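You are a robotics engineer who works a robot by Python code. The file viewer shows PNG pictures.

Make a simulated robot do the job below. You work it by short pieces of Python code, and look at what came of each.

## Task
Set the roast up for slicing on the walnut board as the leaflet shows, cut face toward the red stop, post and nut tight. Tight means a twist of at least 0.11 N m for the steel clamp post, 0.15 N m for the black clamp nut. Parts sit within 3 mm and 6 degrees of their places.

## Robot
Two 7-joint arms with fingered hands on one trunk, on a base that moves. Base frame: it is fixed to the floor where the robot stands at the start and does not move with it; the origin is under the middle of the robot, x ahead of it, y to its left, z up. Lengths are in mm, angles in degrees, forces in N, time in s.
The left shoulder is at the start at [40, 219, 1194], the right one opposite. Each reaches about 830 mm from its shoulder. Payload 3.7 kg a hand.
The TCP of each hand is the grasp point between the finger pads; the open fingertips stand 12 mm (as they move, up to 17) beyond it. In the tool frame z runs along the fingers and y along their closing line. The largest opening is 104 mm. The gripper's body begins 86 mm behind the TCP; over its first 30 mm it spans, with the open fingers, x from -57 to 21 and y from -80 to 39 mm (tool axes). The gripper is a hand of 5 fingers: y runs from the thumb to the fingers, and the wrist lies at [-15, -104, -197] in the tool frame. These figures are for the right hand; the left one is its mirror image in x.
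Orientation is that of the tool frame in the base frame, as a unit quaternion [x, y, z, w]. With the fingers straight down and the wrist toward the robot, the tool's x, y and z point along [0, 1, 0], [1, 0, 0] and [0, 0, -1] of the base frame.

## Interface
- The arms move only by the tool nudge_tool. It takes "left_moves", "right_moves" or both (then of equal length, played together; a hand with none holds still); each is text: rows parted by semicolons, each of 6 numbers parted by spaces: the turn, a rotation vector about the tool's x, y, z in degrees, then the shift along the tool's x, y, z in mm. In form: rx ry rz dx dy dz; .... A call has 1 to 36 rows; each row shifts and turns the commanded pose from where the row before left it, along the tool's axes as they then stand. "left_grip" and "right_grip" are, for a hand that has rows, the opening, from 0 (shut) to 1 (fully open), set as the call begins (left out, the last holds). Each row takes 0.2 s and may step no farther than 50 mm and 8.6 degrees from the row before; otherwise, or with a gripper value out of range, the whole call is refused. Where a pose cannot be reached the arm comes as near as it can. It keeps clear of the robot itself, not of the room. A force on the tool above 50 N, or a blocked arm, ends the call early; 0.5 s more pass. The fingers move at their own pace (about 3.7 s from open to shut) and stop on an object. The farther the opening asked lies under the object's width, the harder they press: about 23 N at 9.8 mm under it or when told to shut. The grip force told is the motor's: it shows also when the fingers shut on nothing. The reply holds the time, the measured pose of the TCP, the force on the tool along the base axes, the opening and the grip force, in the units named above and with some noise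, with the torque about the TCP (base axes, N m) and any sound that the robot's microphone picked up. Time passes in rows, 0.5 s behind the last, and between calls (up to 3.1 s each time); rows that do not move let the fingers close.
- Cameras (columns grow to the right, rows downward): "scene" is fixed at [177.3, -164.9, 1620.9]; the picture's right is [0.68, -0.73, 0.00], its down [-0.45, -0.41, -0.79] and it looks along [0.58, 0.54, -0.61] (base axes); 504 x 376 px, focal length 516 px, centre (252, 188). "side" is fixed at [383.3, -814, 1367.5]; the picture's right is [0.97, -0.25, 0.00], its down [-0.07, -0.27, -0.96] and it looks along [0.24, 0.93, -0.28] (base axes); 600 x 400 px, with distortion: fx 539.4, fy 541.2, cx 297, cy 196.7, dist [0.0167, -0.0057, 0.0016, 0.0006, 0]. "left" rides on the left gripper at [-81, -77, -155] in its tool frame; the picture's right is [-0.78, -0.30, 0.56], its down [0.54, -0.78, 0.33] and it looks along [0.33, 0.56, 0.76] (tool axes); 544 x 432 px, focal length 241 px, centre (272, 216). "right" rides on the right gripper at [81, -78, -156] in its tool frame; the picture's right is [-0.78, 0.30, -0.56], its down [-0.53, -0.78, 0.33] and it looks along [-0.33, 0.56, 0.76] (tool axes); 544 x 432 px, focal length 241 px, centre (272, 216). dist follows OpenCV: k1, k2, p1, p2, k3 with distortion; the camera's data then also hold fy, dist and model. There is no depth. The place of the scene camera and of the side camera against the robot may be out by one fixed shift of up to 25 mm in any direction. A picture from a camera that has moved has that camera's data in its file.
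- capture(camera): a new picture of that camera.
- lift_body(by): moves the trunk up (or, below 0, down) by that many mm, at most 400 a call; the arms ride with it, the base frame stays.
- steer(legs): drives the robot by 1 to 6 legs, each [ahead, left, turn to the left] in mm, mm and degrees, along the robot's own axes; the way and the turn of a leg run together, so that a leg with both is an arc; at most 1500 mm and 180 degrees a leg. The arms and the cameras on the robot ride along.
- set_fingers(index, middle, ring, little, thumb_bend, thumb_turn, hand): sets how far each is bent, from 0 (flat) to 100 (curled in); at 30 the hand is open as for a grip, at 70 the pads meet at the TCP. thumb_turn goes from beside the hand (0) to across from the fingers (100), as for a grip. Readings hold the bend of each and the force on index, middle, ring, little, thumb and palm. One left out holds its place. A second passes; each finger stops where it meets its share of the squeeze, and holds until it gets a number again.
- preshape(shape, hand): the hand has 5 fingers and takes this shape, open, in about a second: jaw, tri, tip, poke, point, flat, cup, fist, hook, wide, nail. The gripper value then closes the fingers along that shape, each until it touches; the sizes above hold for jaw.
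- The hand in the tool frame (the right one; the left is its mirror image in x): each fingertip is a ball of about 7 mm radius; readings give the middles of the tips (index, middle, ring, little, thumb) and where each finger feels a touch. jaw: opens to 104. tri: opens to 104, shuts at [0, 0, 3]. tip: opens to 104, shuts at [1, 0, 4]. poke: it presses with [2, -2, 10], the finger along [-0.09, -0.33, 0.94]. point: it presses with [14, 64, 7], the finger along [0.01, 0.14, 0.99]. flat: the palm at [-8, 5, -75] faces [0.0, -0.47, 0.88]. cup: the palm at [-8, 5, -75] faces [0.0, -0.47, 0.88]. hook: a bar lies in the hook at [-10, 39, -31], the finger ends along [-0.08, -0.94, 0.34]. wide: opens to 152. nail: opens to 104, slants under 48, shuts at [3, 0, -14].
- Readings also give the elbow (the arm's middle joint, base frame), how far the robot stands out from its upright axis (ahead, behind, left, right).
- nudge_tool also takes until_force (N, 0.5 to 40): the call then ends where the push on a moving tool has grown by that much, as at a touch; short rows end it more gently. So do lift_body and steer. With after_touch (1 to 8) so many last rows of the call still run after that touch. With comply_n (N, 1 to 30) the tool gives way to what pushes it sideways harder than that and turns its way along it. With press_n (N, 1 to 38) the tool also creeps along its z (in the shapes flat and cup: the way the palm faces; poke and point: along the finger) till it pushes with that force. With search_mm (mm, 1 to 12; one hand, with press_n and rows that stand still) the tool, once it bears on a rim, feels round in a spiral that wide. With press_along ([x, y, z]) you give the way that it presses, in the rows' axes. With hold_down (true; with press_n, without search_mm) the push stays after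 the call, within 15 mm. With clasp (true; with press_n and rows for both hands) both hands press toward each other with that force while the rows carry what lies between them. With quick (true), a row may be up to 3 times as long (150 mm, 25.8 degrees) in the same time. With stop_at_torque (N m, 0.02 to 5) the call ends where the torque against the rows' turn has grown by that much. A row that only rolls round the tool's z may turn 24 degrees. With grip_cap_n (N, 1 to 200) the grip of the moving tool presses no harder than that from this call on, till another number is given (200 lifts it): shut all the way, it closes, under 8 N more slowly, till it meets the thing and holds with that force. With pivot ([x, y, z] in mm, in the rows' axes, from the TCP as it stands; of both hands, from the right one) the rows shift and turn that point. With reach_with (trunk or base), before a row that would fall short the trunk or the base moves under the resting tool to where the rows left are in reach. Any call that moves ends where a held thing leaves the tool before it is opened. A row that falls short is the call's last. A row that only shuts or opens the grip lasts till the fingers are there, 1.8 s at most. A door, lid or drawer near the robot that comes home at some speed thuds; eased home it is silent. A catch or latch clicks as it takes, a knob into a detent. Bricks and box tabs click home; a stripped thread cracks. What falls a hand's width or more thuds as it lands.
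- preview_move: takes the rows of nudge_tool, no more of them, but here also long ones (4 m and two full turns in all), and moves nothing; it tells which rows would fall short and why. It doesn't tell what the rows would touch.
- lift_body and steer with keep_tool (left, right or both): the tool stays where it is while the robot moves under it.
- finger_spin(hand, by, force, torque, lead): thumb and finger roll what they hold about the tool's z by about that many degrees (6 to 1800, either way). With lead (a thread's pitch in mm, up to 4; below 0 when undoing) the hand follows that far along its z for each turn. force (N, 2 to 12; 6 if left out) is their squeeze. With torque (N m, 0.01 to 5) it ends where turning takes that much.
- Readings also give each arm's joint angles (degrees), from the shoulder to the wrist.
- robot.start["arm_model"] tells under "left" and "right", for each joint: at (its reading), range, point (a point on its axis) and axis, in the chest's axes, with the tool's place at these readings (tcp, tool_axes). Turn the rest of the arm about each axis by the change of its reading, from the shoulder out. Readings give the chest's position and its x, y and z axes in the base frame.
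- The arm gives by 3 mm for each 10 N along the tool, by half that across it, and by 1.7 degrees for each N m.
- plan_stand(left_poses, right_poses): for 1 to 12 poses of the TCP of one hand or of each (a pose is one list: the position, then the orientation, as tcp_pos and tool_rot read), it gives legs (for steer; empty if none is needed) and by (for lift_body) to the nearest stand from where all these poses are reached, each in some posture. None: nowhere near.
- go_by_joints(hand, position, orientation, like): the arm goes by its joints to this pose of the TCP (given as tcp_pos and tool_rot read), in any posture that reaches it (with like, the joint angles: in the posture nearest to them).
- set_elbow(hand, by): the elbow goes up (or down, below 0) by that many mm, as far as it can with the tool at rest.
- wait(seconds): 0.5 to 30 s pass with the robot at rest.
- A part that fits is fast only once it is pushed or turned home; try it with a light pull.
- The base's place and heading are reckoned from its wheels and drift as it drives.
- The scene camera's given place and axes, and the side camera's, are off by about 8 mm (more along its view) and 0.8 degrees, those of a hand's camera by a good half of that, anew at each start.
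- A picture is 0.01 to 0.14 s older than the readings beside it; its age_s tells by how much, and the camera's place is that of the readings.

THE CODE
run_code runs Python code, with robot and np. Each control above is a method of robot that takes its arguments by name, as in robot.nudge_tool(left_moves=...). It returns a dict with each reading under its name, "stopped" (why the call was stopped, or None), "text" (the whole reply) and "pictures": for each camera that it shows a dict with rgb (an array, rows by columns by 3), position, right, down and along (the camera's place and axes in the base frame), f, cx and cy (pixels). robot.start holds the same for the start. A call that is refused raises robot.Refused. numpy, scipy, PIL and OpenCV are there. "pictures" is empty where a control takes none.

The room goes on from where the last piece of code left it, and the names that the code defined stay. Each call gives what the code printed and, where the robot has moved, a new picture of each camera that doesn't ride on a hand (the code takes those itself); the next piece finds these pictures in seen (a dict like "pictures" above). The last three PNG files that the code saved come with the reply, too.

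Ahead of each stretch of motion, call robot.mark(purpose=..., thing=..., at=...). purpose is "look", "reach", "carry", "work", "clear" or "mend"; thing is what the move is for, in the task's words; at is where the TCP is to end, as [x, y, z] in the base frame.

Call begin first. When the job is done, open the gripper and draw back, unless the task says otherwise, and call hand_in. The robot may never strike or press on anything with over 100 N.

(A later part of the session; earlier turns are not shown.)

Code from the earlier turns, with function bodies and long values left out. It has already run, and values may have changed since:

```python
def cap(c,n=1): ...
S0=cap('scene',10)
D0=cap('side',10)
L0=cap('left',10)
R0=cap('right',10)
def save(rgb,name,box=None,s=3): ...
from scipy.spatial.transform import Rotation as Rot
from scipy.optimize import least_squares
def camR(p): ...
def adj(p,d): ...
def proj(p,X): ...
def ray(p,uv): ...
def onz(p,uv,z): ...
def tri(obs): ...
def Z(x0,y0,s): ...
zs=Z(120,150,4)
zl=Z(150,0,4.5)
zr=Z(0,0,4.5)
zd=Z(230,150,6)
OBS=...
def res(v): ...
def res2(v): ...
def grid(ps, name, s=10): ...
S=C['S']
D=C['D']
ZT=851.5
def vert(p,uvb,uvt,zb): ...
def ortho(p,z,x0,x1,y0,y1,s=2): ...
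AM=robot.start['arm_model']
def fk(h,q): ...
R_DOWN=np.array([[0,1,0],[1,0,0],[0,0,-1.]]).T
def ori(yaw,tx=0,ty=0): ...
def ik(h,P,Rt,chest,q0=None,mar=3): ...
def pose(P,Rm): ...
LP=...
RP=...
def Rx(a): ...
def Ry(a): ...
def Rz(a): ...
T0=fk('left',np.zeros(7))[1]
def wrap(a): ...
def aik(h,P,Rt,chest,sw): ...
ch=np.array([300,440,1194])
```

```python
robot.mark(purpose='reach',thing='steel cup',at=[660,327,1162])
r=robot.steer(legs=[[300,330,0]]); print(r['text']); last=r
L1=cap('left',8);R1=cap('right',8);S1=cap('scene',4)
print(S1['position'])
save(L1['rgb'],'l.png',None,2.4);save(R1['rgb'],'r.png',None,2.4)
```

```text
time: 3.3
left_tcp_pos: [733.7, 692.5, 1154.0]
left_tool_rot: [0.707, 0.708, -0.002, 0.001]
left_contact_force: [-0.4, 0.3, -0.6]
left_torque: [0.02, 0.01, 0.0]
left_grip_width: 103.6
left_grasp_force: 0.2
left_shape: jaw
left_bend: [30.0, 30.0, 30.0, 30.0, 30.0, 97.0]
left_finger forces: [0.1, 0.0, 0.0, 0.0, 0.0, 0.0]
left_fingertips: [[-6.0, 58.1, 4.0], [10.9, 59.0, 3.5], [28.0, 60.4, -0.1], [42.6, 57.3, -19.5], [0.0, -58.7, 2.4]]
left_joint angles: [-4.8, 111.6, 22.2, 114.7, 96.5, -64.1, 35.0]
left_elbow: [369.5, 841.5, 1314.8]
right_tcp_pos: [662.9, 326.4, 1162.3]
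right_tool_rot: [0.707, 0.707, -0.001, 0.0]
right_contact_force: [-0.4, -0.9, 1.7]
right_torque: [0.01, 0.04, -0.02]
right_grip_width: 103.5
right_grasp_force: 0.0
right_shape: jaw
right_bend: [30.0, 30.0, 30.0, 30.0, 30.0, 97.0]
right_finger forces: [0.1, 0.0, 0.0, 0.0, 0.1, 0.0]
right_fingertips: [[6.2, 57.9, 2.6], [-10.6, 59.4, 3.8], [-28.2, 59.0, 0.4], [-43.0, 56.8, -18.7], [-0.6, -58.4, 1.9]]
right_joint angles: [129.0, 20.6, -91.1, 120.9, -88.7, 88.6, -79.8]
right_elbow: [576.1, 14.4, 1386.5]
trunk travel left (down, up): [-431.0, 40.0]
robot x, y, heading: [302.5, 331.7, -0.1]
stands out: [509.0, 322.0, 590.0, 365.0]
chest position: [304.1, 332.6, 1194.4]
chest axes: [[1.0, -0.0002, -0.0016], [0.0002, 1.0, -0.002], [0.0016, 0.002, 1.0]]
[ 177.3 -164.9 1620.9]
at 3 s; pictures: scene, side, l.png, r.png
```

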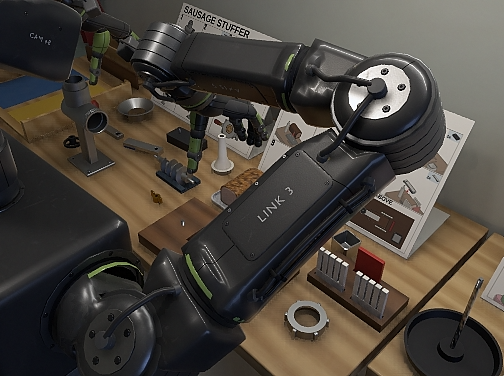

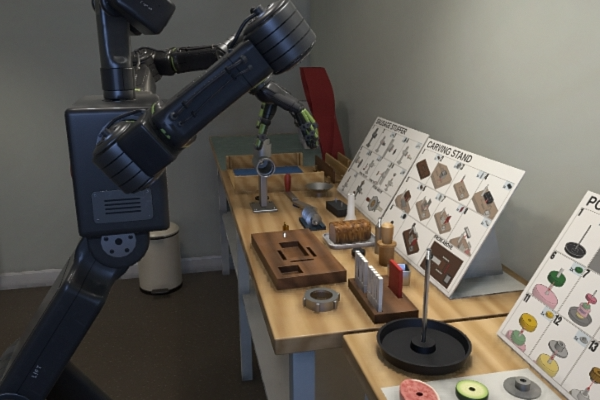

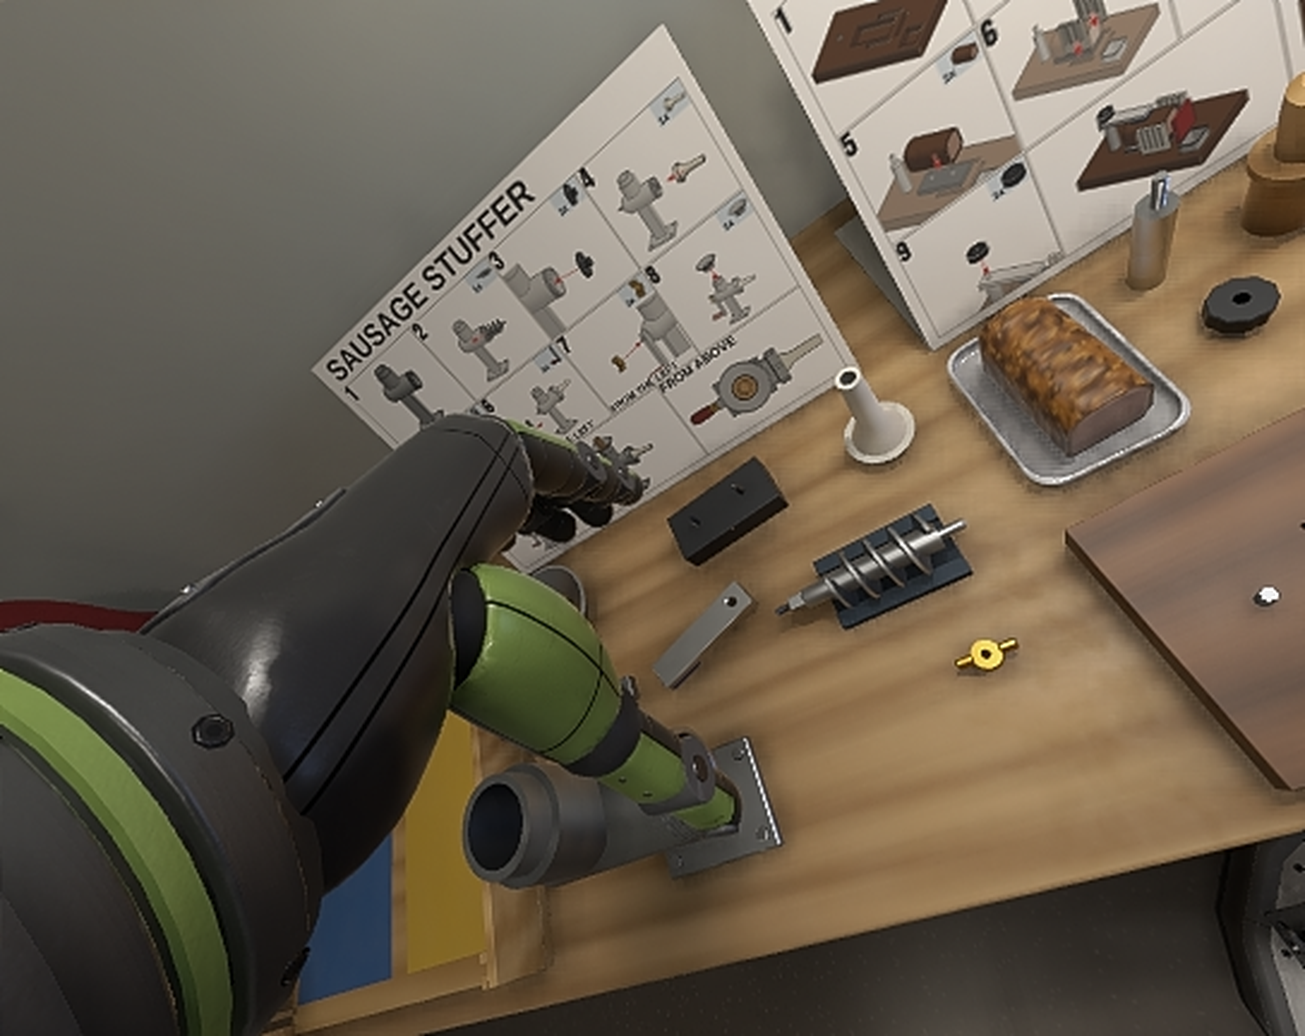

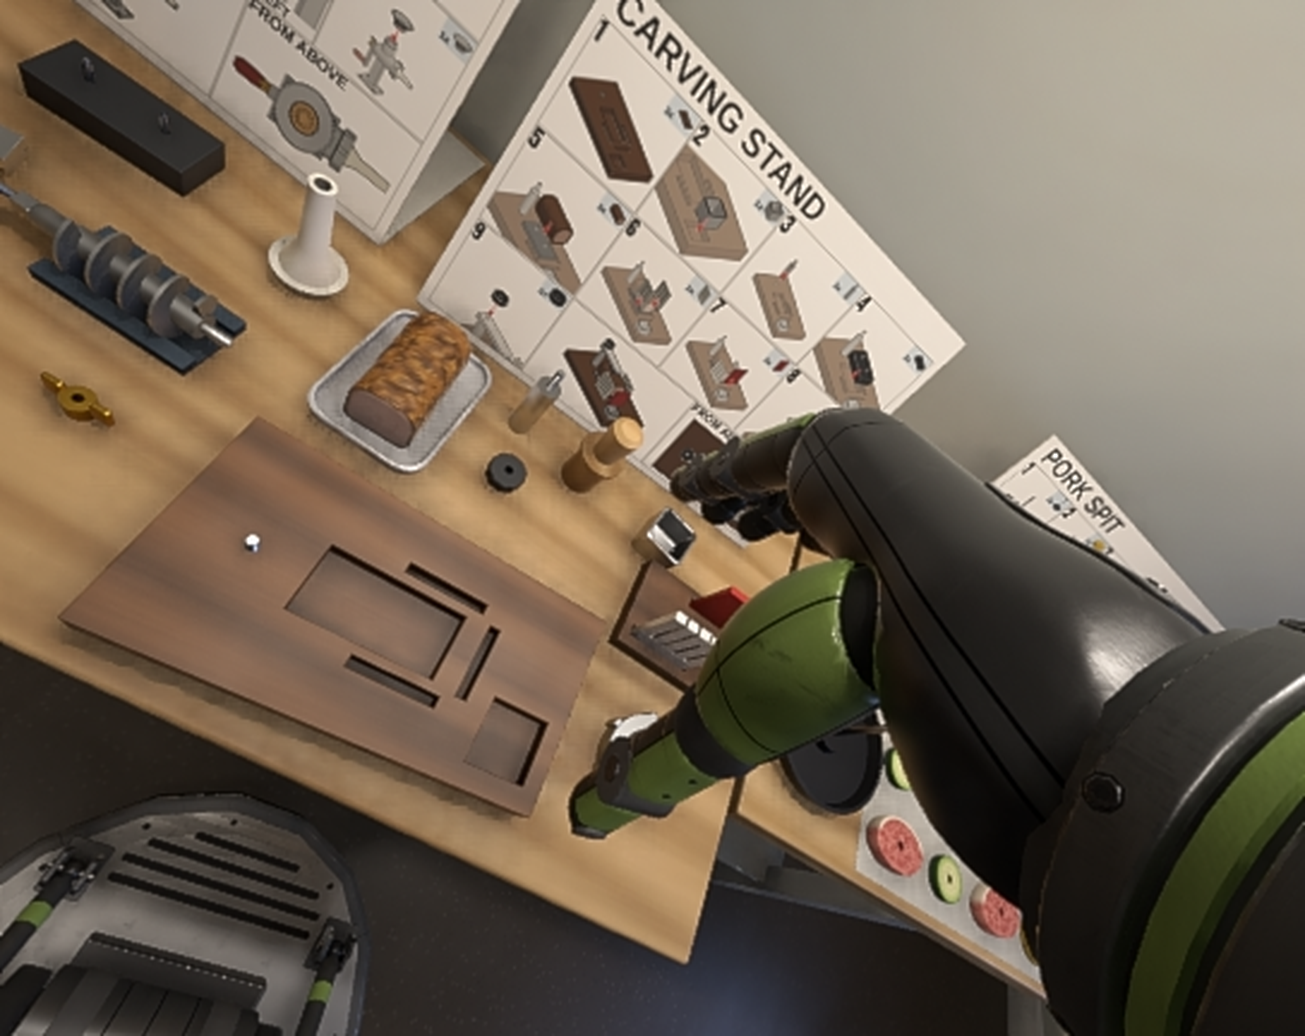

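```python
grid([(R1['rgb'],(110,200,320,350))],'a.png',6)
grid([(L1['rgb'],(260,140,410,295))],'b.png',8)
grid([(L1['rgb'],(385,60,544,210))],'c.png',8)
```

```text
at 3 s; pictures: a.png, b.png, c.png
```

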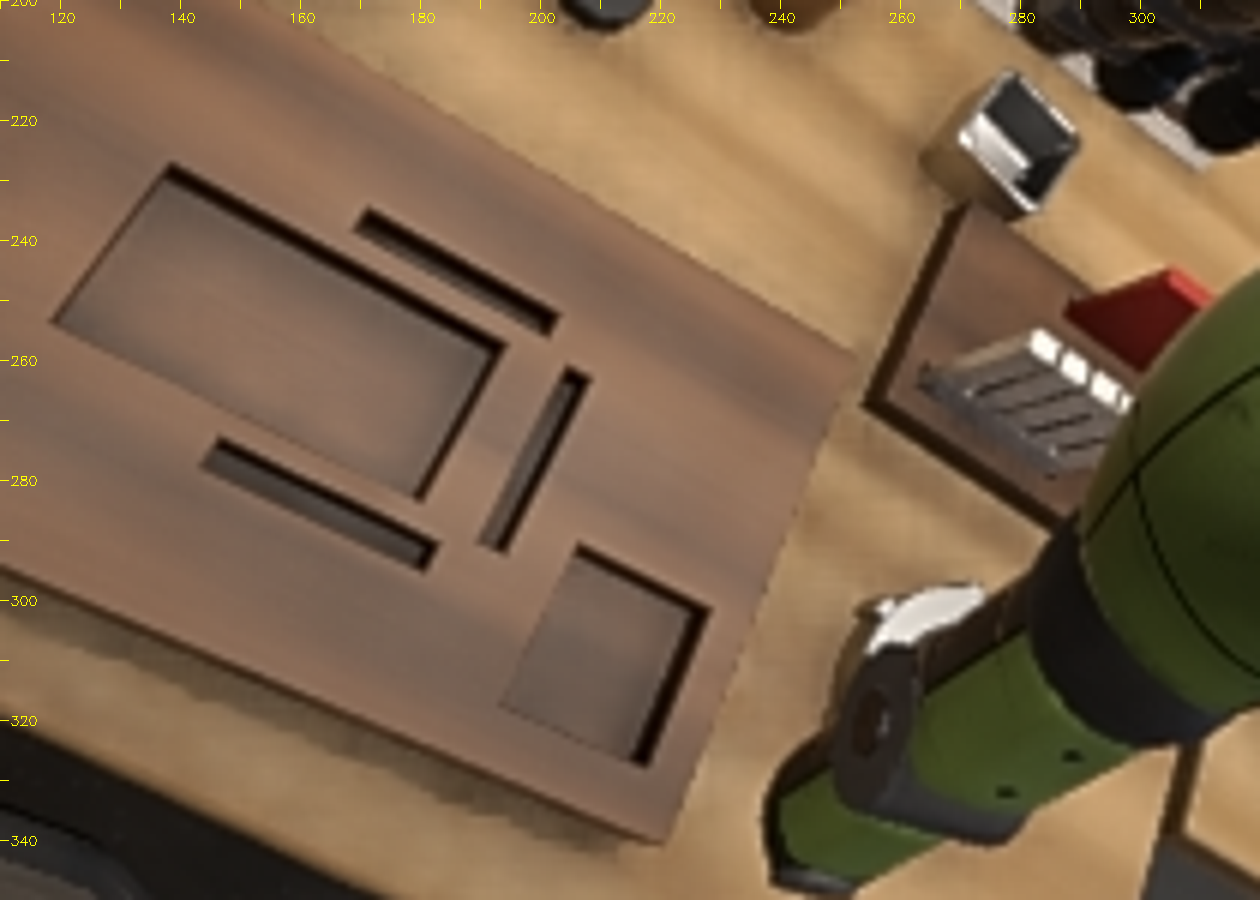

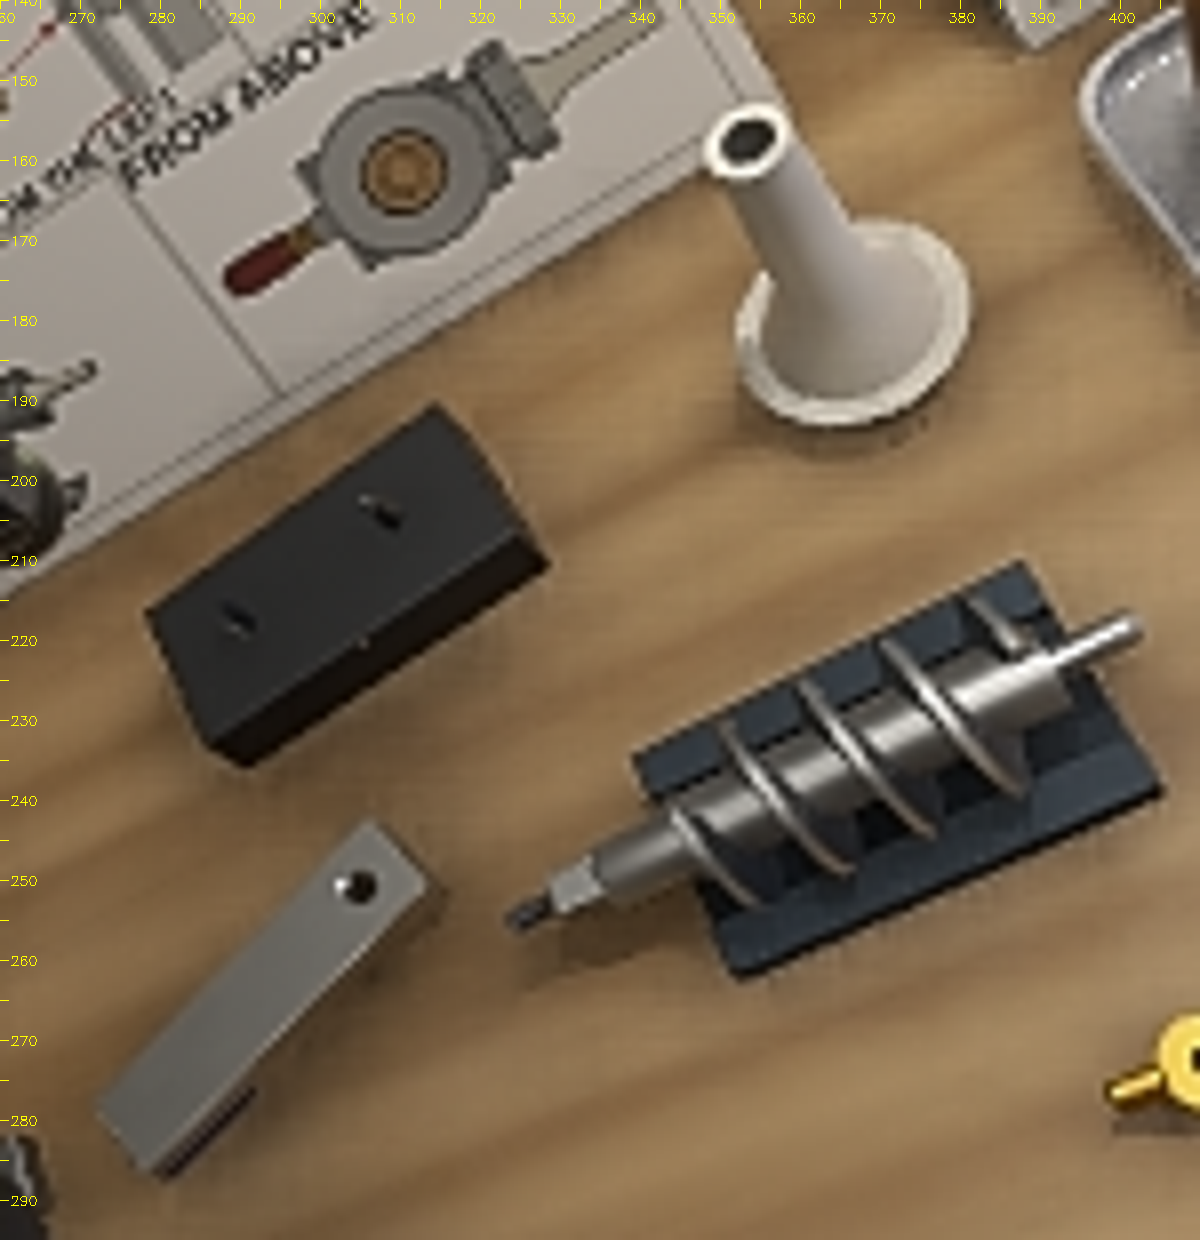

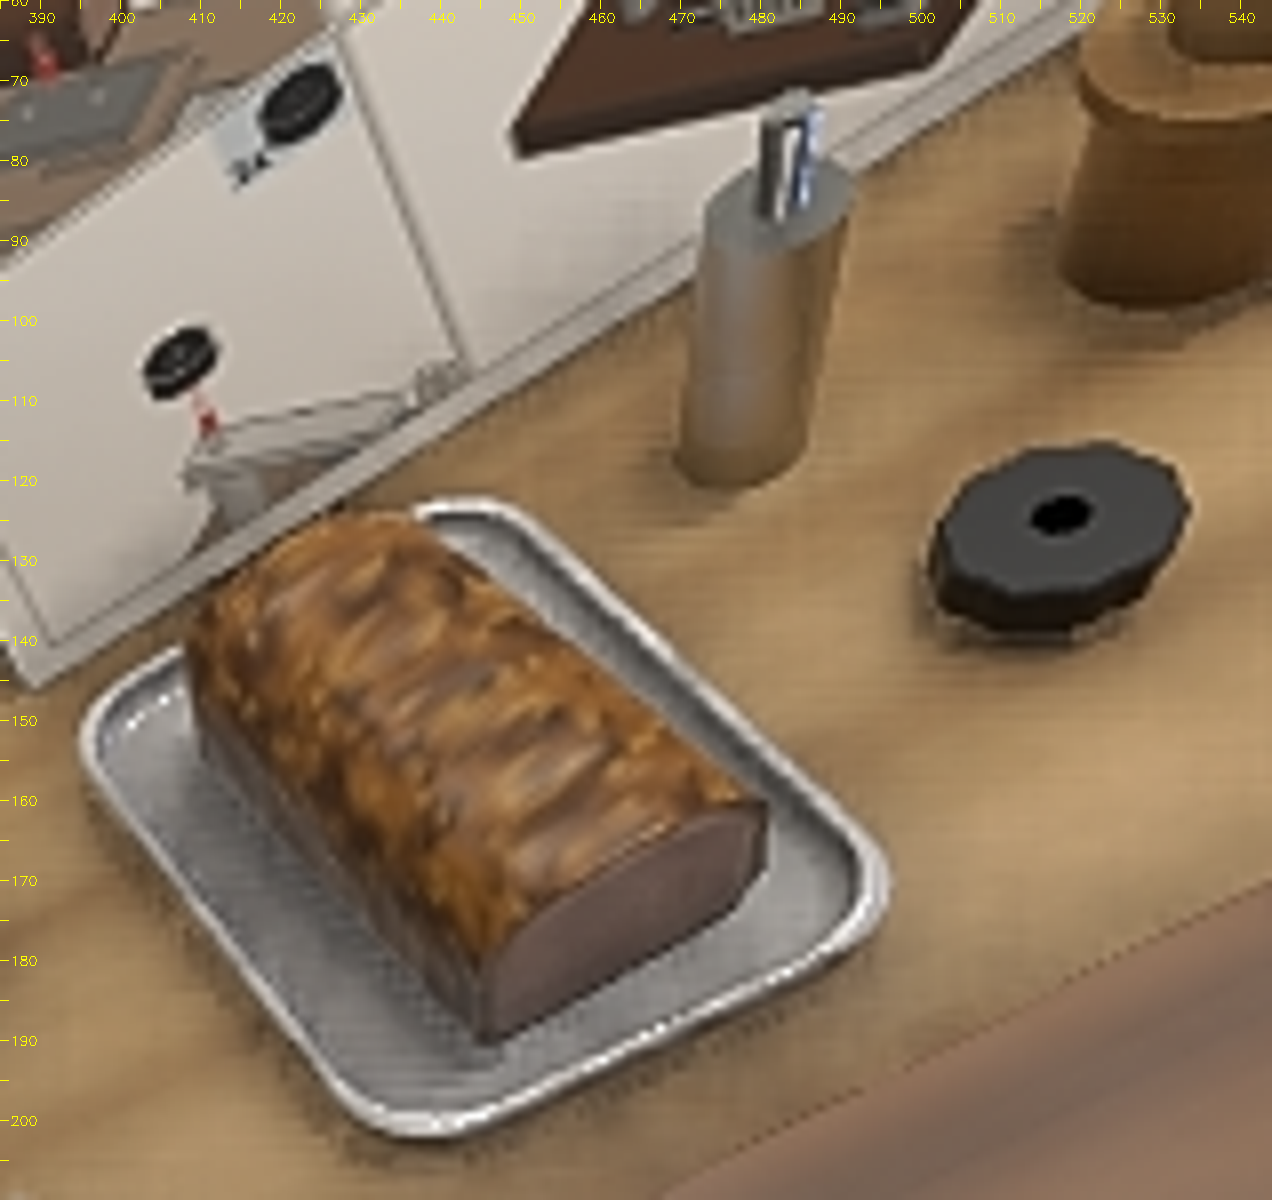

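```python
PAR={};PRI={}
def addp(n,v,s):
    PAR[n]=np.atleast_1d(np.array(v,float));PRI[n]=(PAR[n].copy(),np.broadcast_to(np.array(s,float),PAR[n].shape).copy())
addp('mL',np.zeros(6),[3,3,4,.3,.3,.3]);addp('mR',np.zeros(6),[3,3,4,.3,.3,.3])
addp('mS',np.zeros(6),[14,14,14,.6,.6,.6]);addp('mD',np.zeros(6),[14,14,14,.6,.6,.6])
addp('odo0',np.zeros(3),[6,6,.5])
addp('zt',851.5,20)
addp('board',[702,383,879,0.3],20);addp('bdim',[160,301],10)
addp('pock',[10.5,50.5,106,14],5);addp('cpock',[-39,-112.5,47,14],5);addp('slot',[37.3,-20,6.8,66,14],5);addp('tslot',[-66,57.5,6.8],5);addp('stud',[100,13],5)
addp('cup',[893,203,35,-12,43],10);addp('block',[939.5,739,24,2.5],20);addp('bkdim',[49,104,24,16],5)
addp('rack',[818,124,19.5,-3,89,170],10)
addp('comb1',[791.6,169,937.5,-3],10);addp('comb2',[786.8,84,937.5,-3],10);addp('cdim',[13.6,10.5,6],2)
addp('red',[851,122.5,930,-3],10);addp('rdim',[6,56],3)
addp('arm',[845.8,804.3,14,18,0],20);addp('adim',[26,108,40],5)
addp('post',[922,380,71,94],10);addp('nut',[862,368,18],10);addp('funnel',[921,585,954],20);addp('leafTL',[1118,512,1117],30);addp('wing',[730,610,865],40)
def rect(out,n,cx,cy,z,yaw,w,l,u0=0,v0=0):
    c,s=np.cos(np.radians(yaw)),np.sin(np.radians(yaw))
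    for k,(a,b) in {'NL':(-1,1),'FL':(1,1),'FR':(1,-1),'NR':(-1,-1),'':(0,0)}.items():
        u=u0+a*w/2;v=v0+b*l/2;out[n+k]=(cx+c*u-s*v,cy+s*u+c*v,z)
EXTRA=[]
def model(P):
    o={};bx,by,bz,bw=P['board'];zt=P['zt'][0]
    rect(o,'b',bx,by,bz,bw,*P['bdim']);rect(o,'b_',bx,by,zt,bw,*P['bdim'])
    v,w,l,d=P['pock'];rect(o,'p',bx,by,bz,bw,w,l,0,v);rect(o,'p_',bx,by,bz-d,bw,w,l,0,v)
    u,v,w,d=P['cpock'];rect(o,'c',bx,by,bz,bw,w,w,u,v);rect(o,'c_',bx,by,bz-d,bw,w,w,u,v)
    u,v,w,l,d=P['slot']
    for n,sg in(('n',-1),('f',1)): rect(o,n,bx,by,bz,bw,w,l,sg*u,v);rect(o,n+'_',bx,by,bz-d,bw,w,l,sg*u,v)
    v,w,l=P['tslot'];rect(o,'t',bx,by,bz,bw,w,l,0,v)
    rect(o,'stud',bx,by,bz+P['stud'][1],bw,0,0,0,P['stud'][0])
    x,y,h,yw,w=P['cup'];rect(o,'cup',x,y,zt+h,yw,w,w);rect(o,'cup_',x,y,zt,yw,w,w)
    x,y,h,yw=P['block'];w,l,po,ph=P['bkdim'];rect(o,'bk',x,y,zt+h,yw,w,l);rect(o,'bk_',x,y,zt,yw,w,l);rect(o,'pin',x,y,zt+h+ph,yw,0,2*po)
    x,y,h,yw,w,l=P['rack'];rect(o,'rk',x,y,zt+h,yw,w,l);rect(o,'rk_',x,y,zt,yw,w,l)
    pt,tw,th=P['cdim']
    for n in('comb1','comb2'):
        x,y,z,yw=P[n];rect(o,n+'t',x,y,z,yw,0,4*pt);rect(o,n,x,y,z,yw,th,4*pt+tw)
    x,y,z,yw=P['red'];rect(o,'red',x,y,z,yw,*P['rdim'])
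    x,y,h,yw,sl=P['arm'];w,l,ho=P['adim'];rect(o,'arm',x,y,zt+h,yw,w,l);rect(o,'hole',x,y,zt+h-sl*ho/100,yw,0,0,0,-ho)
    for k,b in(('NL',1),('FL',1),('NR',-1),('FR',-1)): a=o['arm'+k];o['arm'+k]=(a[0],a[1],a[2]+b*sl*l/200)
    x,y,h1,h2=P['post'];o['post0']=(x,y,zt);o['post1']=(x,y,zt+h1);o['posttop']=(x,y,zt+h2)
    x,y,h=P['nut'];o['nut']=(x,y,zt+h)
    for n in('funnel','leafTL','wing'):o[n]=tuple(P[n])
    for f in EXTRA:f(P,o)
    return o
PICS={};PT=[];ED={}
def addpic(n,p,m,odo=None):
    PICS[n]=(p,m,odo)
    if m in('mL','mR'): addp('e'+n,np.zeros(6),[.4,.4,.4,.06,.06,.06])
def cam(n,P=None):
    P=P or PAR;p,m,odo=PICS[n];d=P[m]+(P['e'+n] if 'e'+n in P else 0);q=adj(p,d)
    if odo:
        x,y,a=P[odo];Rr=Rz(np.radians(a));c0=np.array([700,380,0.])
        q['position']=Rr@(q['position']-c0)+c0+[x,y,0]
        for k in('right','down','along'):q[k]=Rr@q[k]
    return q
addpic('S',S0,'mS');addpic('D',D0,'mD');addpic('L',L0,'mL','odo0');addpic('R',R0,'mR','odo0');addpic('L1',L1,'mL');addpic('R1',R1,'mR')
ren={'bNRb':'b_NR','rackNLb':'rk_NL','rackNRb':'rk_NR','blockpin1':'pinNL','blockpin2':'pinNR'}
for n,d in OBS.items():
    for c,uv in d.items(): PT.append((c,ren.get(n,n),uv,.45))
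def pts(c,z,sg=.4,**k):
    for n,uv in k.items(): PT.append((c,n,z(*uv),sg))
pts('S',Z(300,220,10),comb1tNL=(220,287),comb1tNR=(455,442),comb2tNL=(595,534),comb2tNR=(854,706),redNL=(587,277),redFL=(606,262),redFR=(855,420),redNR=(835,442),rkNR=(812,1060),rkFR=(1092,783),rkNL=(70,545))
pts('S',Z(300,220,10),.6,cupFL=(468,96),cupNL=(316,177),cupFR=(618,209),cupNR=(458,303))
pts('L',zl,comb1tNL=(862,408),comb1tNR=(972,323),comb2tNL=(1041,277),comb2tNR=(1167,183))
pts('R',zr,comb1tNL=(927,297),comb1tNR=(1019,380),comb2tNL=(1068,424),comb2tNR=(1150,499))
pts('D',zd,comb1tNL=(765,609),comb1tNR=(815,665),comb2tNL=(845,700),comb2tNR=(903,766))
pts('S',Z(110,115,12),bk_NR=(1015,493),bkNR=(1012,398),bk_NL=(685,320),bkNL=(675,230),bk_FR=(1168,392),bkFR=(1165,302),bkFL=(832,139),armNL=(155,335),armFL=(228,273),armFR=(640,392),armNR=(575,452),hole=(554,400))
pts('S',Z(205,160,10),post1=(838,222))
pts('S',zs,tNL=(438,485),tNR=(449,493),tFR=(529,428),tFL=(519,421),nNL=(311,421),nFL=(321,414),nFR=(416,481),nNR=(406,489),fNL=(416,344),fFL=(426,338),fFR=(521,399),fNR=(512,405))
z=Z(110,200,6)
pts('R1',z,pNL=(50,322),pFL=(171,162),pFR=(508,345),pNR=(423,502),cFL=(578,542),cFR=(713,608),cNR=(647,768),cNL=(499,705),bFR=(856,356),bNR=(666,841),fFL=(369,206),fNL=(351,230),fFR=(562,315),fNR=(550,339),nFL=(219,435),nNL=(199,465),nFR=(440,544),nNR=(426,572),tFL=(567,364),tFR=(592,377),tNR=(505,554),tNL=(478,543),comb1tNL=(1044,346),rk_NL=(862,403),redNL=(1168,272))
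pts('R1',z,.6,cupFL=(1011,67),cupNL=(956,139),cupFR=(1084,142),cupNR=(1034,215))
pts('R1',Z(0,0,2.4),.5,bNL=(59,617),bFL=(256,418),stud=(252,541),nut=(508,470),funnel=(322,184),wing=(78,397),bk_NR=(183,196),bkFL=(76,39),bkNL=(18,64),bkFR=(224,143),posttop=(560,373))
pts('L1',Z(260,140,8),bkFL=(143,612),bkFR=(438,401),bk_NR=(551,567),bk_NL=(245,771),bkNR=(524,530),bkNL=(210,748),armFL=(95,1111),armNL=(146,1173),armFR=(372,817),armNR=(428,883),hole=(356,887),funnel=(746,140))
pts('L1',Z(385,60,8),nut=(1061,514),post1=(781,203),posttop=(791,104))
pts('L1',Z(0,0,2.4),.5,bFL=(1066,531),bNL=(1296,790),stud=(1269,595),wing=(986,654))
def solve(free=None,verbose=True):
    keys=[k for k in PAR if free is None or k in free];sz=[len(PAR[k]) for k in keys];ix=np.cumsum([0]+sz)
    by={}
    for c,n,uv,sg in PT: by.setdefault(c,[]).append((n,uv,sg))
    by={c:([a[0] for a in l],np.array([a[1] for a in l]),np.array([a[2] for a in l])[:,None]) for c,l in by.items()}
    be={}
    for (c,a,b),(uvs,sg) in ED.items(): be.setdefault(c,[]).append((a,b,uvs,sg))
    be={c:([e[0] for e in l],[e[1] for e in l],np.array([e[2] for e in l]),np.array([e[3] for e in l])[:,None]) for c,l in be.items()}
    cache={}
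    def f(v):
        P=dict(PAR)
        for i,k in enumerate(keys):P[k]=v[ix[i]:ix[i+1]]
        o=model(P);r=[]
        for c in PICS:
            if c not in by and c not in be: continue
            key=(c,)+tuple(P[k].tobytes() for k in (PICS[c][1],PICS[c][2],'e'+c) if k in P)
            if key not in cache: cache[key]=cam(c,P)
            q=cache[key]
            if c in by:
                ns,uv,sg=by[c];r.append(((proj(q,[o[n] for n in ns])-uv)/sg).ravel())
            if c in be:
                A,B,uv,sg=be[c];a=proj(q,[o[n] for n in A]);b=proj(q,[o[n] for n in B]);t=b-a;t/=np.linalg.norm(t,axis=1)[:,None]
                nn=np.c_[-t[:,1],t[:,0]];r.append((((uv-a[:,None])*nn[:,None]).sum(2)/sg).ravel())
        r=np.concatenate(r);r=np.sign(r)*np.sqrt(2*4*(np.sqrt(1+r*r/4)-1))
        return np.concatenate([r]+[(P[k]-PRI[k][0])/PRI[k][1] for k in keys])
    s=least_squares(f,np.concatenate([PAR[k] for k in keys]),method='lm',x_scale='jac',ftol=1e-6)
    sd=np.sqrt(np.diag(np.linalg.inv(s.jac.T@s.jac)))
    for i,k in enumerate(keys):
        PAR[k]=s.x[ix[i]:ix[i+1]].copy()
        if verbose is True or (verbose and k in verbose):print(k,PAR[k],'+-',sd[ix[i]:ix[i+1]])
    print('cost',s.cost,len(s.fun));o=model(PAR)
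    for c,n,uv,sg in PT:
        e=proj(cam(c),o[n])[0]-uv
        if np.abs(e).max()>3*sg:print(' out',c,n,e)
import time;t=time.time();solve();print(time.time()-t)
```

```text
mL [ 1.52 -1.08 -3.64  0.21 -0.36 -0.41] +- [2.21 2.12 2.3  0.17 0.14 0.16]
mR [-4.69 -1.74 -0.53  0.21 -0.12  0.08] +- [2.06 2.   2.34 0.15 0.16 0.14]
mS [ 4.53 -4.24 11.9  -0.53  1.21 -0.28] +- [3.55 3.09 4.74 0.11 0.17 0.16]
mD [ 2.37  5.26 -5.99  0.49  0.66  0.41] +- [4.79 3.6  6.99 0.11 0.19 0.19]
odo0 [-1.13 -4.32 -0.1 ] +- [1.97 2.01 0.13]
zt [855.04] +- [3.07]
board [701.66 379.84 882.58   0.23] +- [2.04 1.92 2.94 0.18]
bdim [158.99 299.85] +- [0.91 1.59]
pock [  9.86  50.71 105.52  14.  ] +- [0.33 0.55 0.71 5.  ]
cpock [ -40.26 -112.37   47.     14.  ] +- [0.34 0.65 0.38 5.  ]
slot [ 37.37 -20.22   7.91  65.84  14.  ] +- [0.27 0.32 0.39 0.52 5.  ]
tslot [-66.27  57.49   7.94] +- [0.5  0.62 0.57]
stud [100.94  11.62] +- [0.68 0.83]
cup [893.91 199.23  33.46 -12.91  43.51] +- [2.54 2.31 1.23 1.01 0.79]
block [941.96 733.53  23.93   2.59] +- [2.7  2.79 0.69 0.34]
bkdim [ 49.07 103.21  24.69  16.3 ] +- [0.65 0.76 0.97 0.97]
rack [818.9  121.57  15.52  -3.2   90.55 169.38] +- [2.45 2.43 0.98 0.28 1.3  1.03]
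comb1 [790.44 166.14 941.1   -2.98] +- [2.24 2.28 2.82 0.78]
comb2 [785.46  81.23 940.69  -3.4 ] +- [2.34 2.53 2.83 0.77]
cdim [13.59 10.5   6.  ] +- [0.12 2.   2.  ]
red [849.38 119.74 932.74  -4.98] +- [2.53 2.47 3.01 1.  ]
rdim [ 6.05 56.38] +- [0.88 0.81]
arm [849.07 801.07  12.34  16.71  -1.93] +- [2.63 3.12 1.45 0.8  1.83]
adim [ 25.09 109.82  40.16] +- [0.82 1.38 0.93]
post [923.75 377.22  69.95  92.82] +- [2.41 2.08 1.03 0.92]
nut [863.56 365.33  17.25] +- [2.33 2.06 0.9 ]
funnel [925.64 585.17 955.05] +- [2.57 2.29 2.9 ]
leafTL [1119.89  508.92 1120.86] +- [4.9  3.24 3.07]
wing [737.65 612.43 866.96] +- [2.26 2.35 3.79]
eL [-0.14 -0.06 -0.09  0.02 -0.04 -0.01] +- [0.39 0.38 0.39 0.05 0.06 0.06]
eR [ 0.1   0.04 -0.08  0.    0.02  0.01] +- [0.39 0.38 0.39 0.05 0.05 0.06]
eL1 [ 0.17  0.04  0.05 -0.01  0.03 -0.01] +- [0.39 0.38 0.39 0.06 0.06 0.06]
eR1 [-0.18 -0.07  0.08  0.01 -0.03 -0.  ] +- [0.39 0.38 0.39 0.05 0.05 0.06]
cost 78.64641955894908 496
0.8661899566650391
at 3 s; pictures: none, as the robot has not moved
```

```python
cs=[robot.capture(camera='right') for _ in range(5)]
print(cs[0]['text'],cs[0]['taken'])
for c in cs: print(c['pictures']['right']['position'],c['pictures']['right']['along']*1000)
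def Rof(r,h): return Rot.from_quat(r[h+'_tool_rot']).as_matrix()
def rows_for(P0,R0,path):
    rows=[];P=np.array(P0,float);Rm=R0
    for Pn,Rn in path:
        rv=Rot.from_matrix(Rm.T@Rn).as_rotvec(degrees=True);d=Rm.T@(np.array(Pn)-P)
        rows.append(' '.join('%.3f'%x for x in np.r_[rv,d]));P=np.array(Pn,float);Rm=Rn
    return '; '.join(rows)
pv=robot.preview_move(right_moves=rows_for(last['right_tcp_pos'],Rof(last,'right'),[([894,199,960],ori(-13)),([894,199,885],ori(-13)),([661,267,970],ori(0)),([661,267,900],ori(0))]))
print(pv)
```

```text
taken 
[ 584.6  408.  1317.8] [ 555.1 -336.2 -760.8]
[ 584.6  408.  1317.8] [ 555.1 -336.2 -760.8]
[ 584.6  408.  1317.8] [ 555.1 -336.2 -760.8]
[ 584.6  408.  1317.8] [ 555.1 -336.2 -760.8]
[ 584.6  408.  1317.8] [ 555.1 -336.2 -760.8]
{'stopped': None, 'text': 'every row is in reach\nright fingertips at the last pose, as now bent (base frame): [[718.0, 272.0, 898.0], [719.0, 255.0, 897.0], [719.0, 238.0, 901.0], [717.0, 223.0, 920.0], [601.0, 266.0, 899.0]]', 'every row is in reach': '', 'right fingertips at the last pose, as now bent (base frame)': [[718.0, 272.0, 898.0], [719.0, 255.0, 897.0], [719.0, 238.0, 901.0], [717.0, 223.0, 920.0], [601.0, 266.0, 899.0]], 'pictures': {}}
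at 3 s; pictures: scene, side
```

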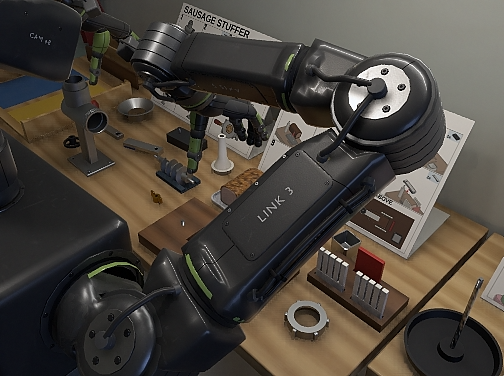

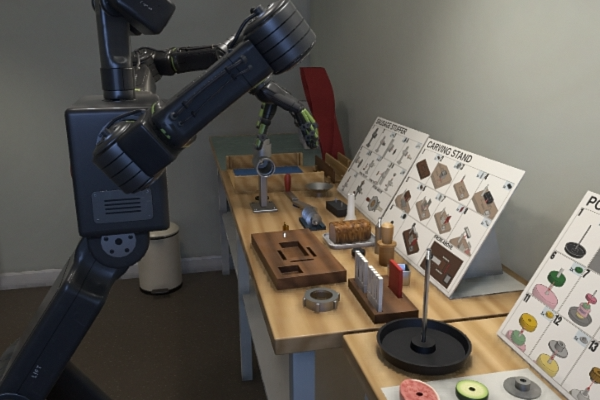

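```python
MS={'left':[],'right':[]}
def note_mount(r,h,p):
    Rt=Rof(r,h);MS[h].append((Rt.T@(p['position']-np.array(r[h+'_tcp_pos'])),Rt.T@camR(p)))
note_mount(robot.start,'left',L0);note_mount(robot.start,'right',R0);note_mount(last,'left',L1);note_mount(last,'right',R1)
Mx=np.diag([-1,1,1.])
def mount(h):
    o='left' if h=='right' else 'right'
    al=MS[h]+[(Mx@t,Mx@Rm@Mx) for t,Rm in MS[o]]
    return np.mean([a[0] for a in al],0),Rot.from_matrix([a[1] for a in al]).mean().as_matrix()
def tcp(h,p=None):
    p=p or robot.capture(camera=h)['pictures'][h];t,Rm=mount(h);Rt=camR(p)@Rm.T
    return p['position']-Rt@t,Rt
def ypr(Rt):
    a=Rot.from_matrix(Rt@R_DOWN.T).as_euler('ZXY',degrees=True);return np.array([a[0],a[2],a[1]])
def done(r,h,full=False):
    global last;last=r
    for hh in('left','right'): note_mount(r,hh,robot.capture(camera=hh)['pictures'][hh])
    P,Rt=tcp(h)
    print('t',r['time'],'stopped:',r['stopped'],'| tcp',P,'yaw,tx,ty',ypr(Rt))
    skip=('time','trunk','robot x','stands','chest axes','left_' if h=='right' else 'right_',h+'_tool_rot',h+'_shape')
    print('   '+' | '.join(l.replace(h+'_','') for l in r['text'].split('\n') if full or not l.startswith(skip)))
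    return r
def smooth_path(P0,R0,wps,step=40,astep=7.5,blend=0.25,nmin=2):
    Ps=[np.array(P0,float)]+[np.array(w[0],float) for w in wps];Rs=[R0]+[w[1] for w in wps]
    seg=[max(np.linalg.norm(Ps[i+1]-Ps[i])/step,np.degrees(Rot.from_matrix(Rs[i].T@Rs[i+1]).magnitude())/astep,1e-3) for i in range(len(wps))]
    T=np.r_[0,np.cumsum(seg)]
    from scipy.spatial.transform import Slerp
    sl=Slerp(T,Rot.from_matrix(Rs));Ps=np.array(Ps)
    def lin(t):return np.array([np.interp(t,T,Ps[:,k]) for k in range(3)])
    def at(t):
        for i in range(1,len(T)-1):
            b=min(seg[i-1],seg[i])*blend*2
            if abs(t-T[i])<b:
                s=(t-T[i]+b)/(2*b);return (1-s)**2*lin(T[i]-b)+2*s*(1-s)*Ps[i]+s*s*lin(T[i]+b)
        return lin(t)
    n=max(nmin,int(np.ceil(T[-1]+1.4)))
    w=np.ones(n)
    if n>2: w[0]=w[-1]=.45
    if n>5: w[1]=w[-2]=.85
    ts=np.minimum(np.cumsum(w)/w.sum()*T[-1],T[-1])
    return [(at(t),sl(t).as_matrix()) for t in ts]
def mv(h,wps,grip=None,step=40,astep=7.5,hold=0,nmin=2,blend=.25,**kw):
    P0,R0_=tcp(h);path=smooth_path(P0,R0_,wps,step,astep,blend,nmin);path+=[path[-1]]*hold
    a={h+'_moves':rows_for(P0,R0_,path)}
    if grip is not None:a[h+'_grip']=float(grip)/104
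    return done(robot.nudge_tool(**a,**kw),h)
def still(h,n=1,grip=None,**kw):
    a={h+'_moves':'; '.join(['0 0 0 0 0 0']*n)}
    if grip is not None:a[h+'_grip']=float(grip)/104
    return done(robot.nudge_tool(**a,**kw),h)
def mark(p,t,at): robot.mark(purpose=p,thing=t,at=[float(x) for x in at])
print(ypr(ori(20,3,5)))
mark('reach','steel cup',[894,199,885])
done(robot.preshape(shape='tri',hand='right'),'right')
mv('right',[([870,210,1020],ori(-11)),([894,201,945],ori(-13))],grip=64)
R2=cap('right',6);addpic('R2',R2,'mR');save(R2['rgb'],'r.png',None,2.4)
```

```text
[20.  3.  5.]
t 4.2 stopped: None | tcp [ 661.23  325.81 1162.39] yaw,tx,ty [-0.03 -0.05 -0.07]
   tcp_pos: [662.5, 325.9, 1162.5] | contact_force: [-0.2, -0.1, -0.1] | torque: [0.03, 0.02, 0.0] | grip_width: 102.1 | grasp_force: 0.1 | bend: [31.0, 30.0, 93.0, 93.0, 30.0, 97.0] | finger forces: [0.1, 0.1, 0.0, 0.0, 0.0, 0.0] | fingertips: [[9.5, 58.1, 2.4], [-9.1, 58.9, 4.4], [-25.0, -6.5, -52.8], [-36.6, -9.1, -56.8], [-0.6, -58.4, 1.9]] | joint angles: [129.0, 20.6, -91.1, 120.9, -88.7, 88.6, -79.8] | elbow: [576.1, 14.4, 1386.5] | chest position: [303.6, 332.1, 1194.4]
t 6.9 stopped: None | tcp [893.45 202.92 944.17] yaw,tx,ty [-13.     0.01   0.11]
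   tcp_pos: [894.8, 202.0, 944.6] | contact_force: [0.6, -0.4, 0.8] | torque: [-0.02, -0.01, -0.02] | grip_width: 64.2 | grasp_force: 0.1 | bend: [46.0, 45.0, 95.0, 96.0, 45.0, 99.0] | finger forces: [0.0, 0.1, 0.0, 0.0, 0.1, 0.0] | fingertips: [[8.8, 39.1, 3.8], [-9.0, 38.9, 4.1], [-25.3, -6.3, -55.0], [-35.2, -7.9, -62.1], [-0.1, -40.2, 3.0]] | joint angles: [99.2, 27.7, -112.9, 90.3, -120.9, 64.8, -92.2] | elbow: [629.2, -21.2, 1234.7] | right joints allow a turn about the tool's z of: [90.0, -50.0] | chest position: [302.8, 330.6, 1193.7]
at 7 s; pictures: scene, side, r.png
```

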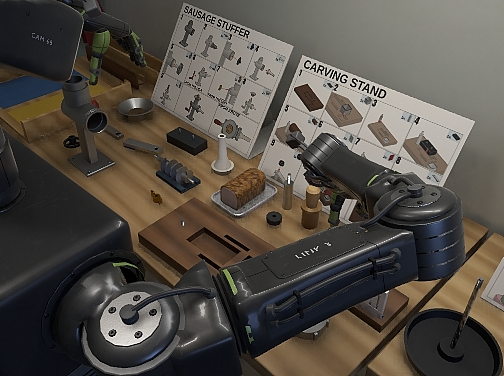

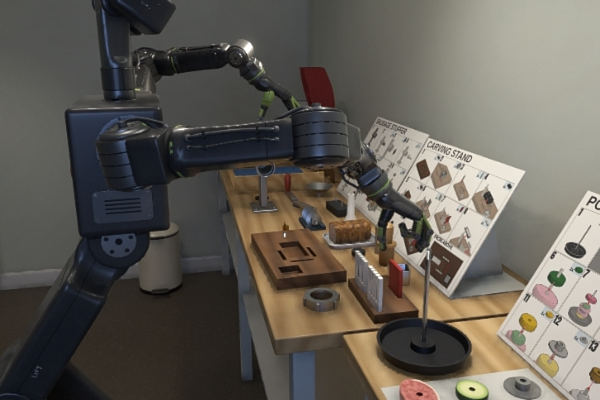

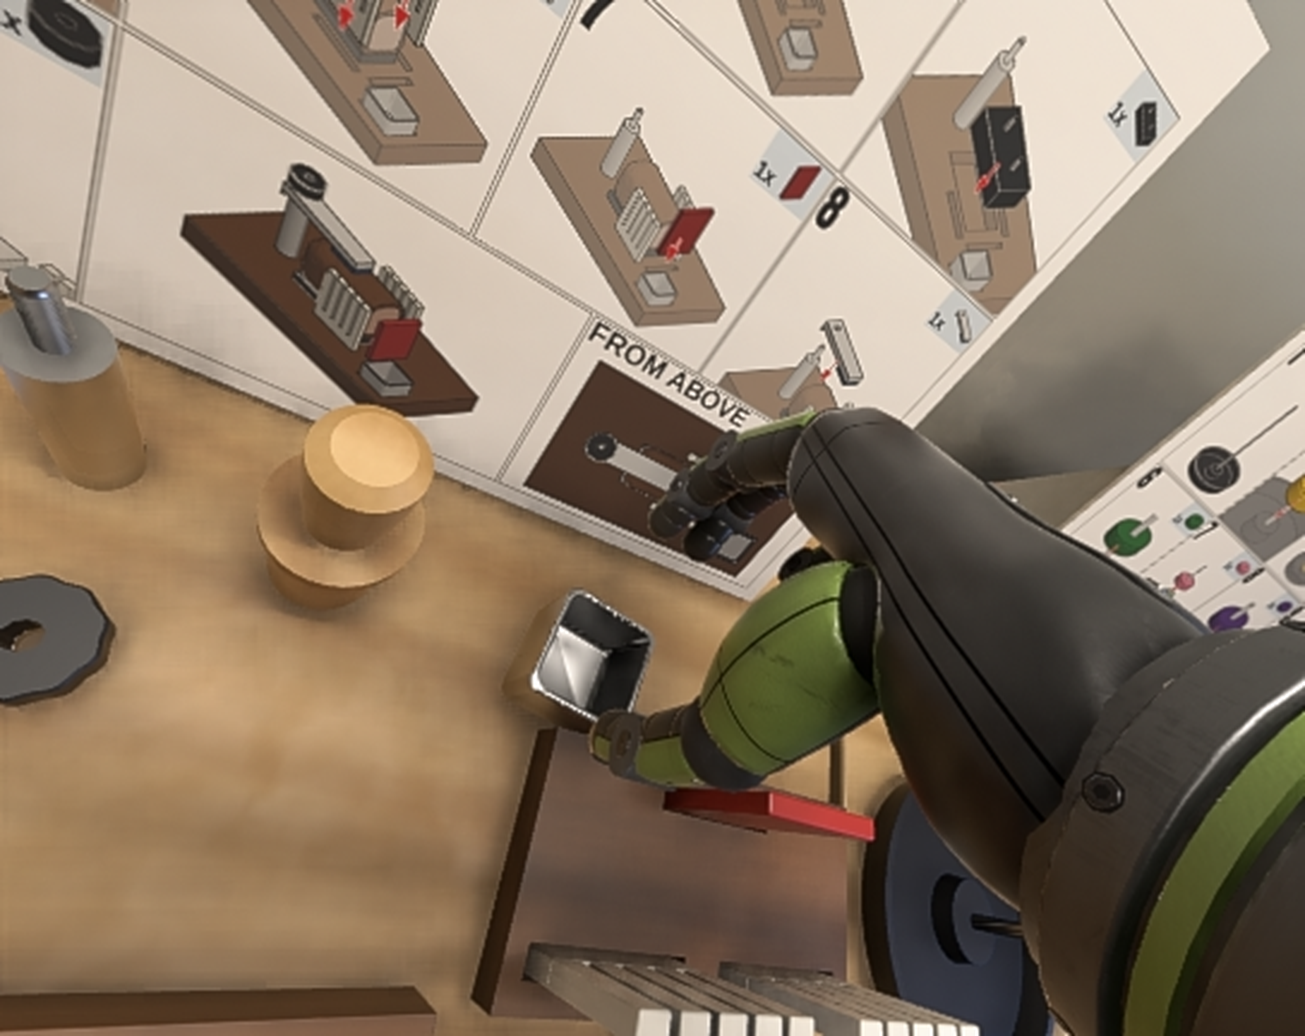

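```python
print('spit top',tri([(cam('S'),np.array([480.5,278.5])),(cam('D'),zd(1193,594))]))
grid([(R2['rgb'],(190,235,370,432))],'a.png',6)
grid([(R2['rgb'],(0,100,90,300)),(R2['rgb'],(140,380,200,432))],'b.png',6)
```

```text
spit top (array([ 811.77,  -70.36, 1042.18]), array([-0.07,  0.11,  0.1 , -0.11]))
at 7 s; pictures: a.png, b.png
```

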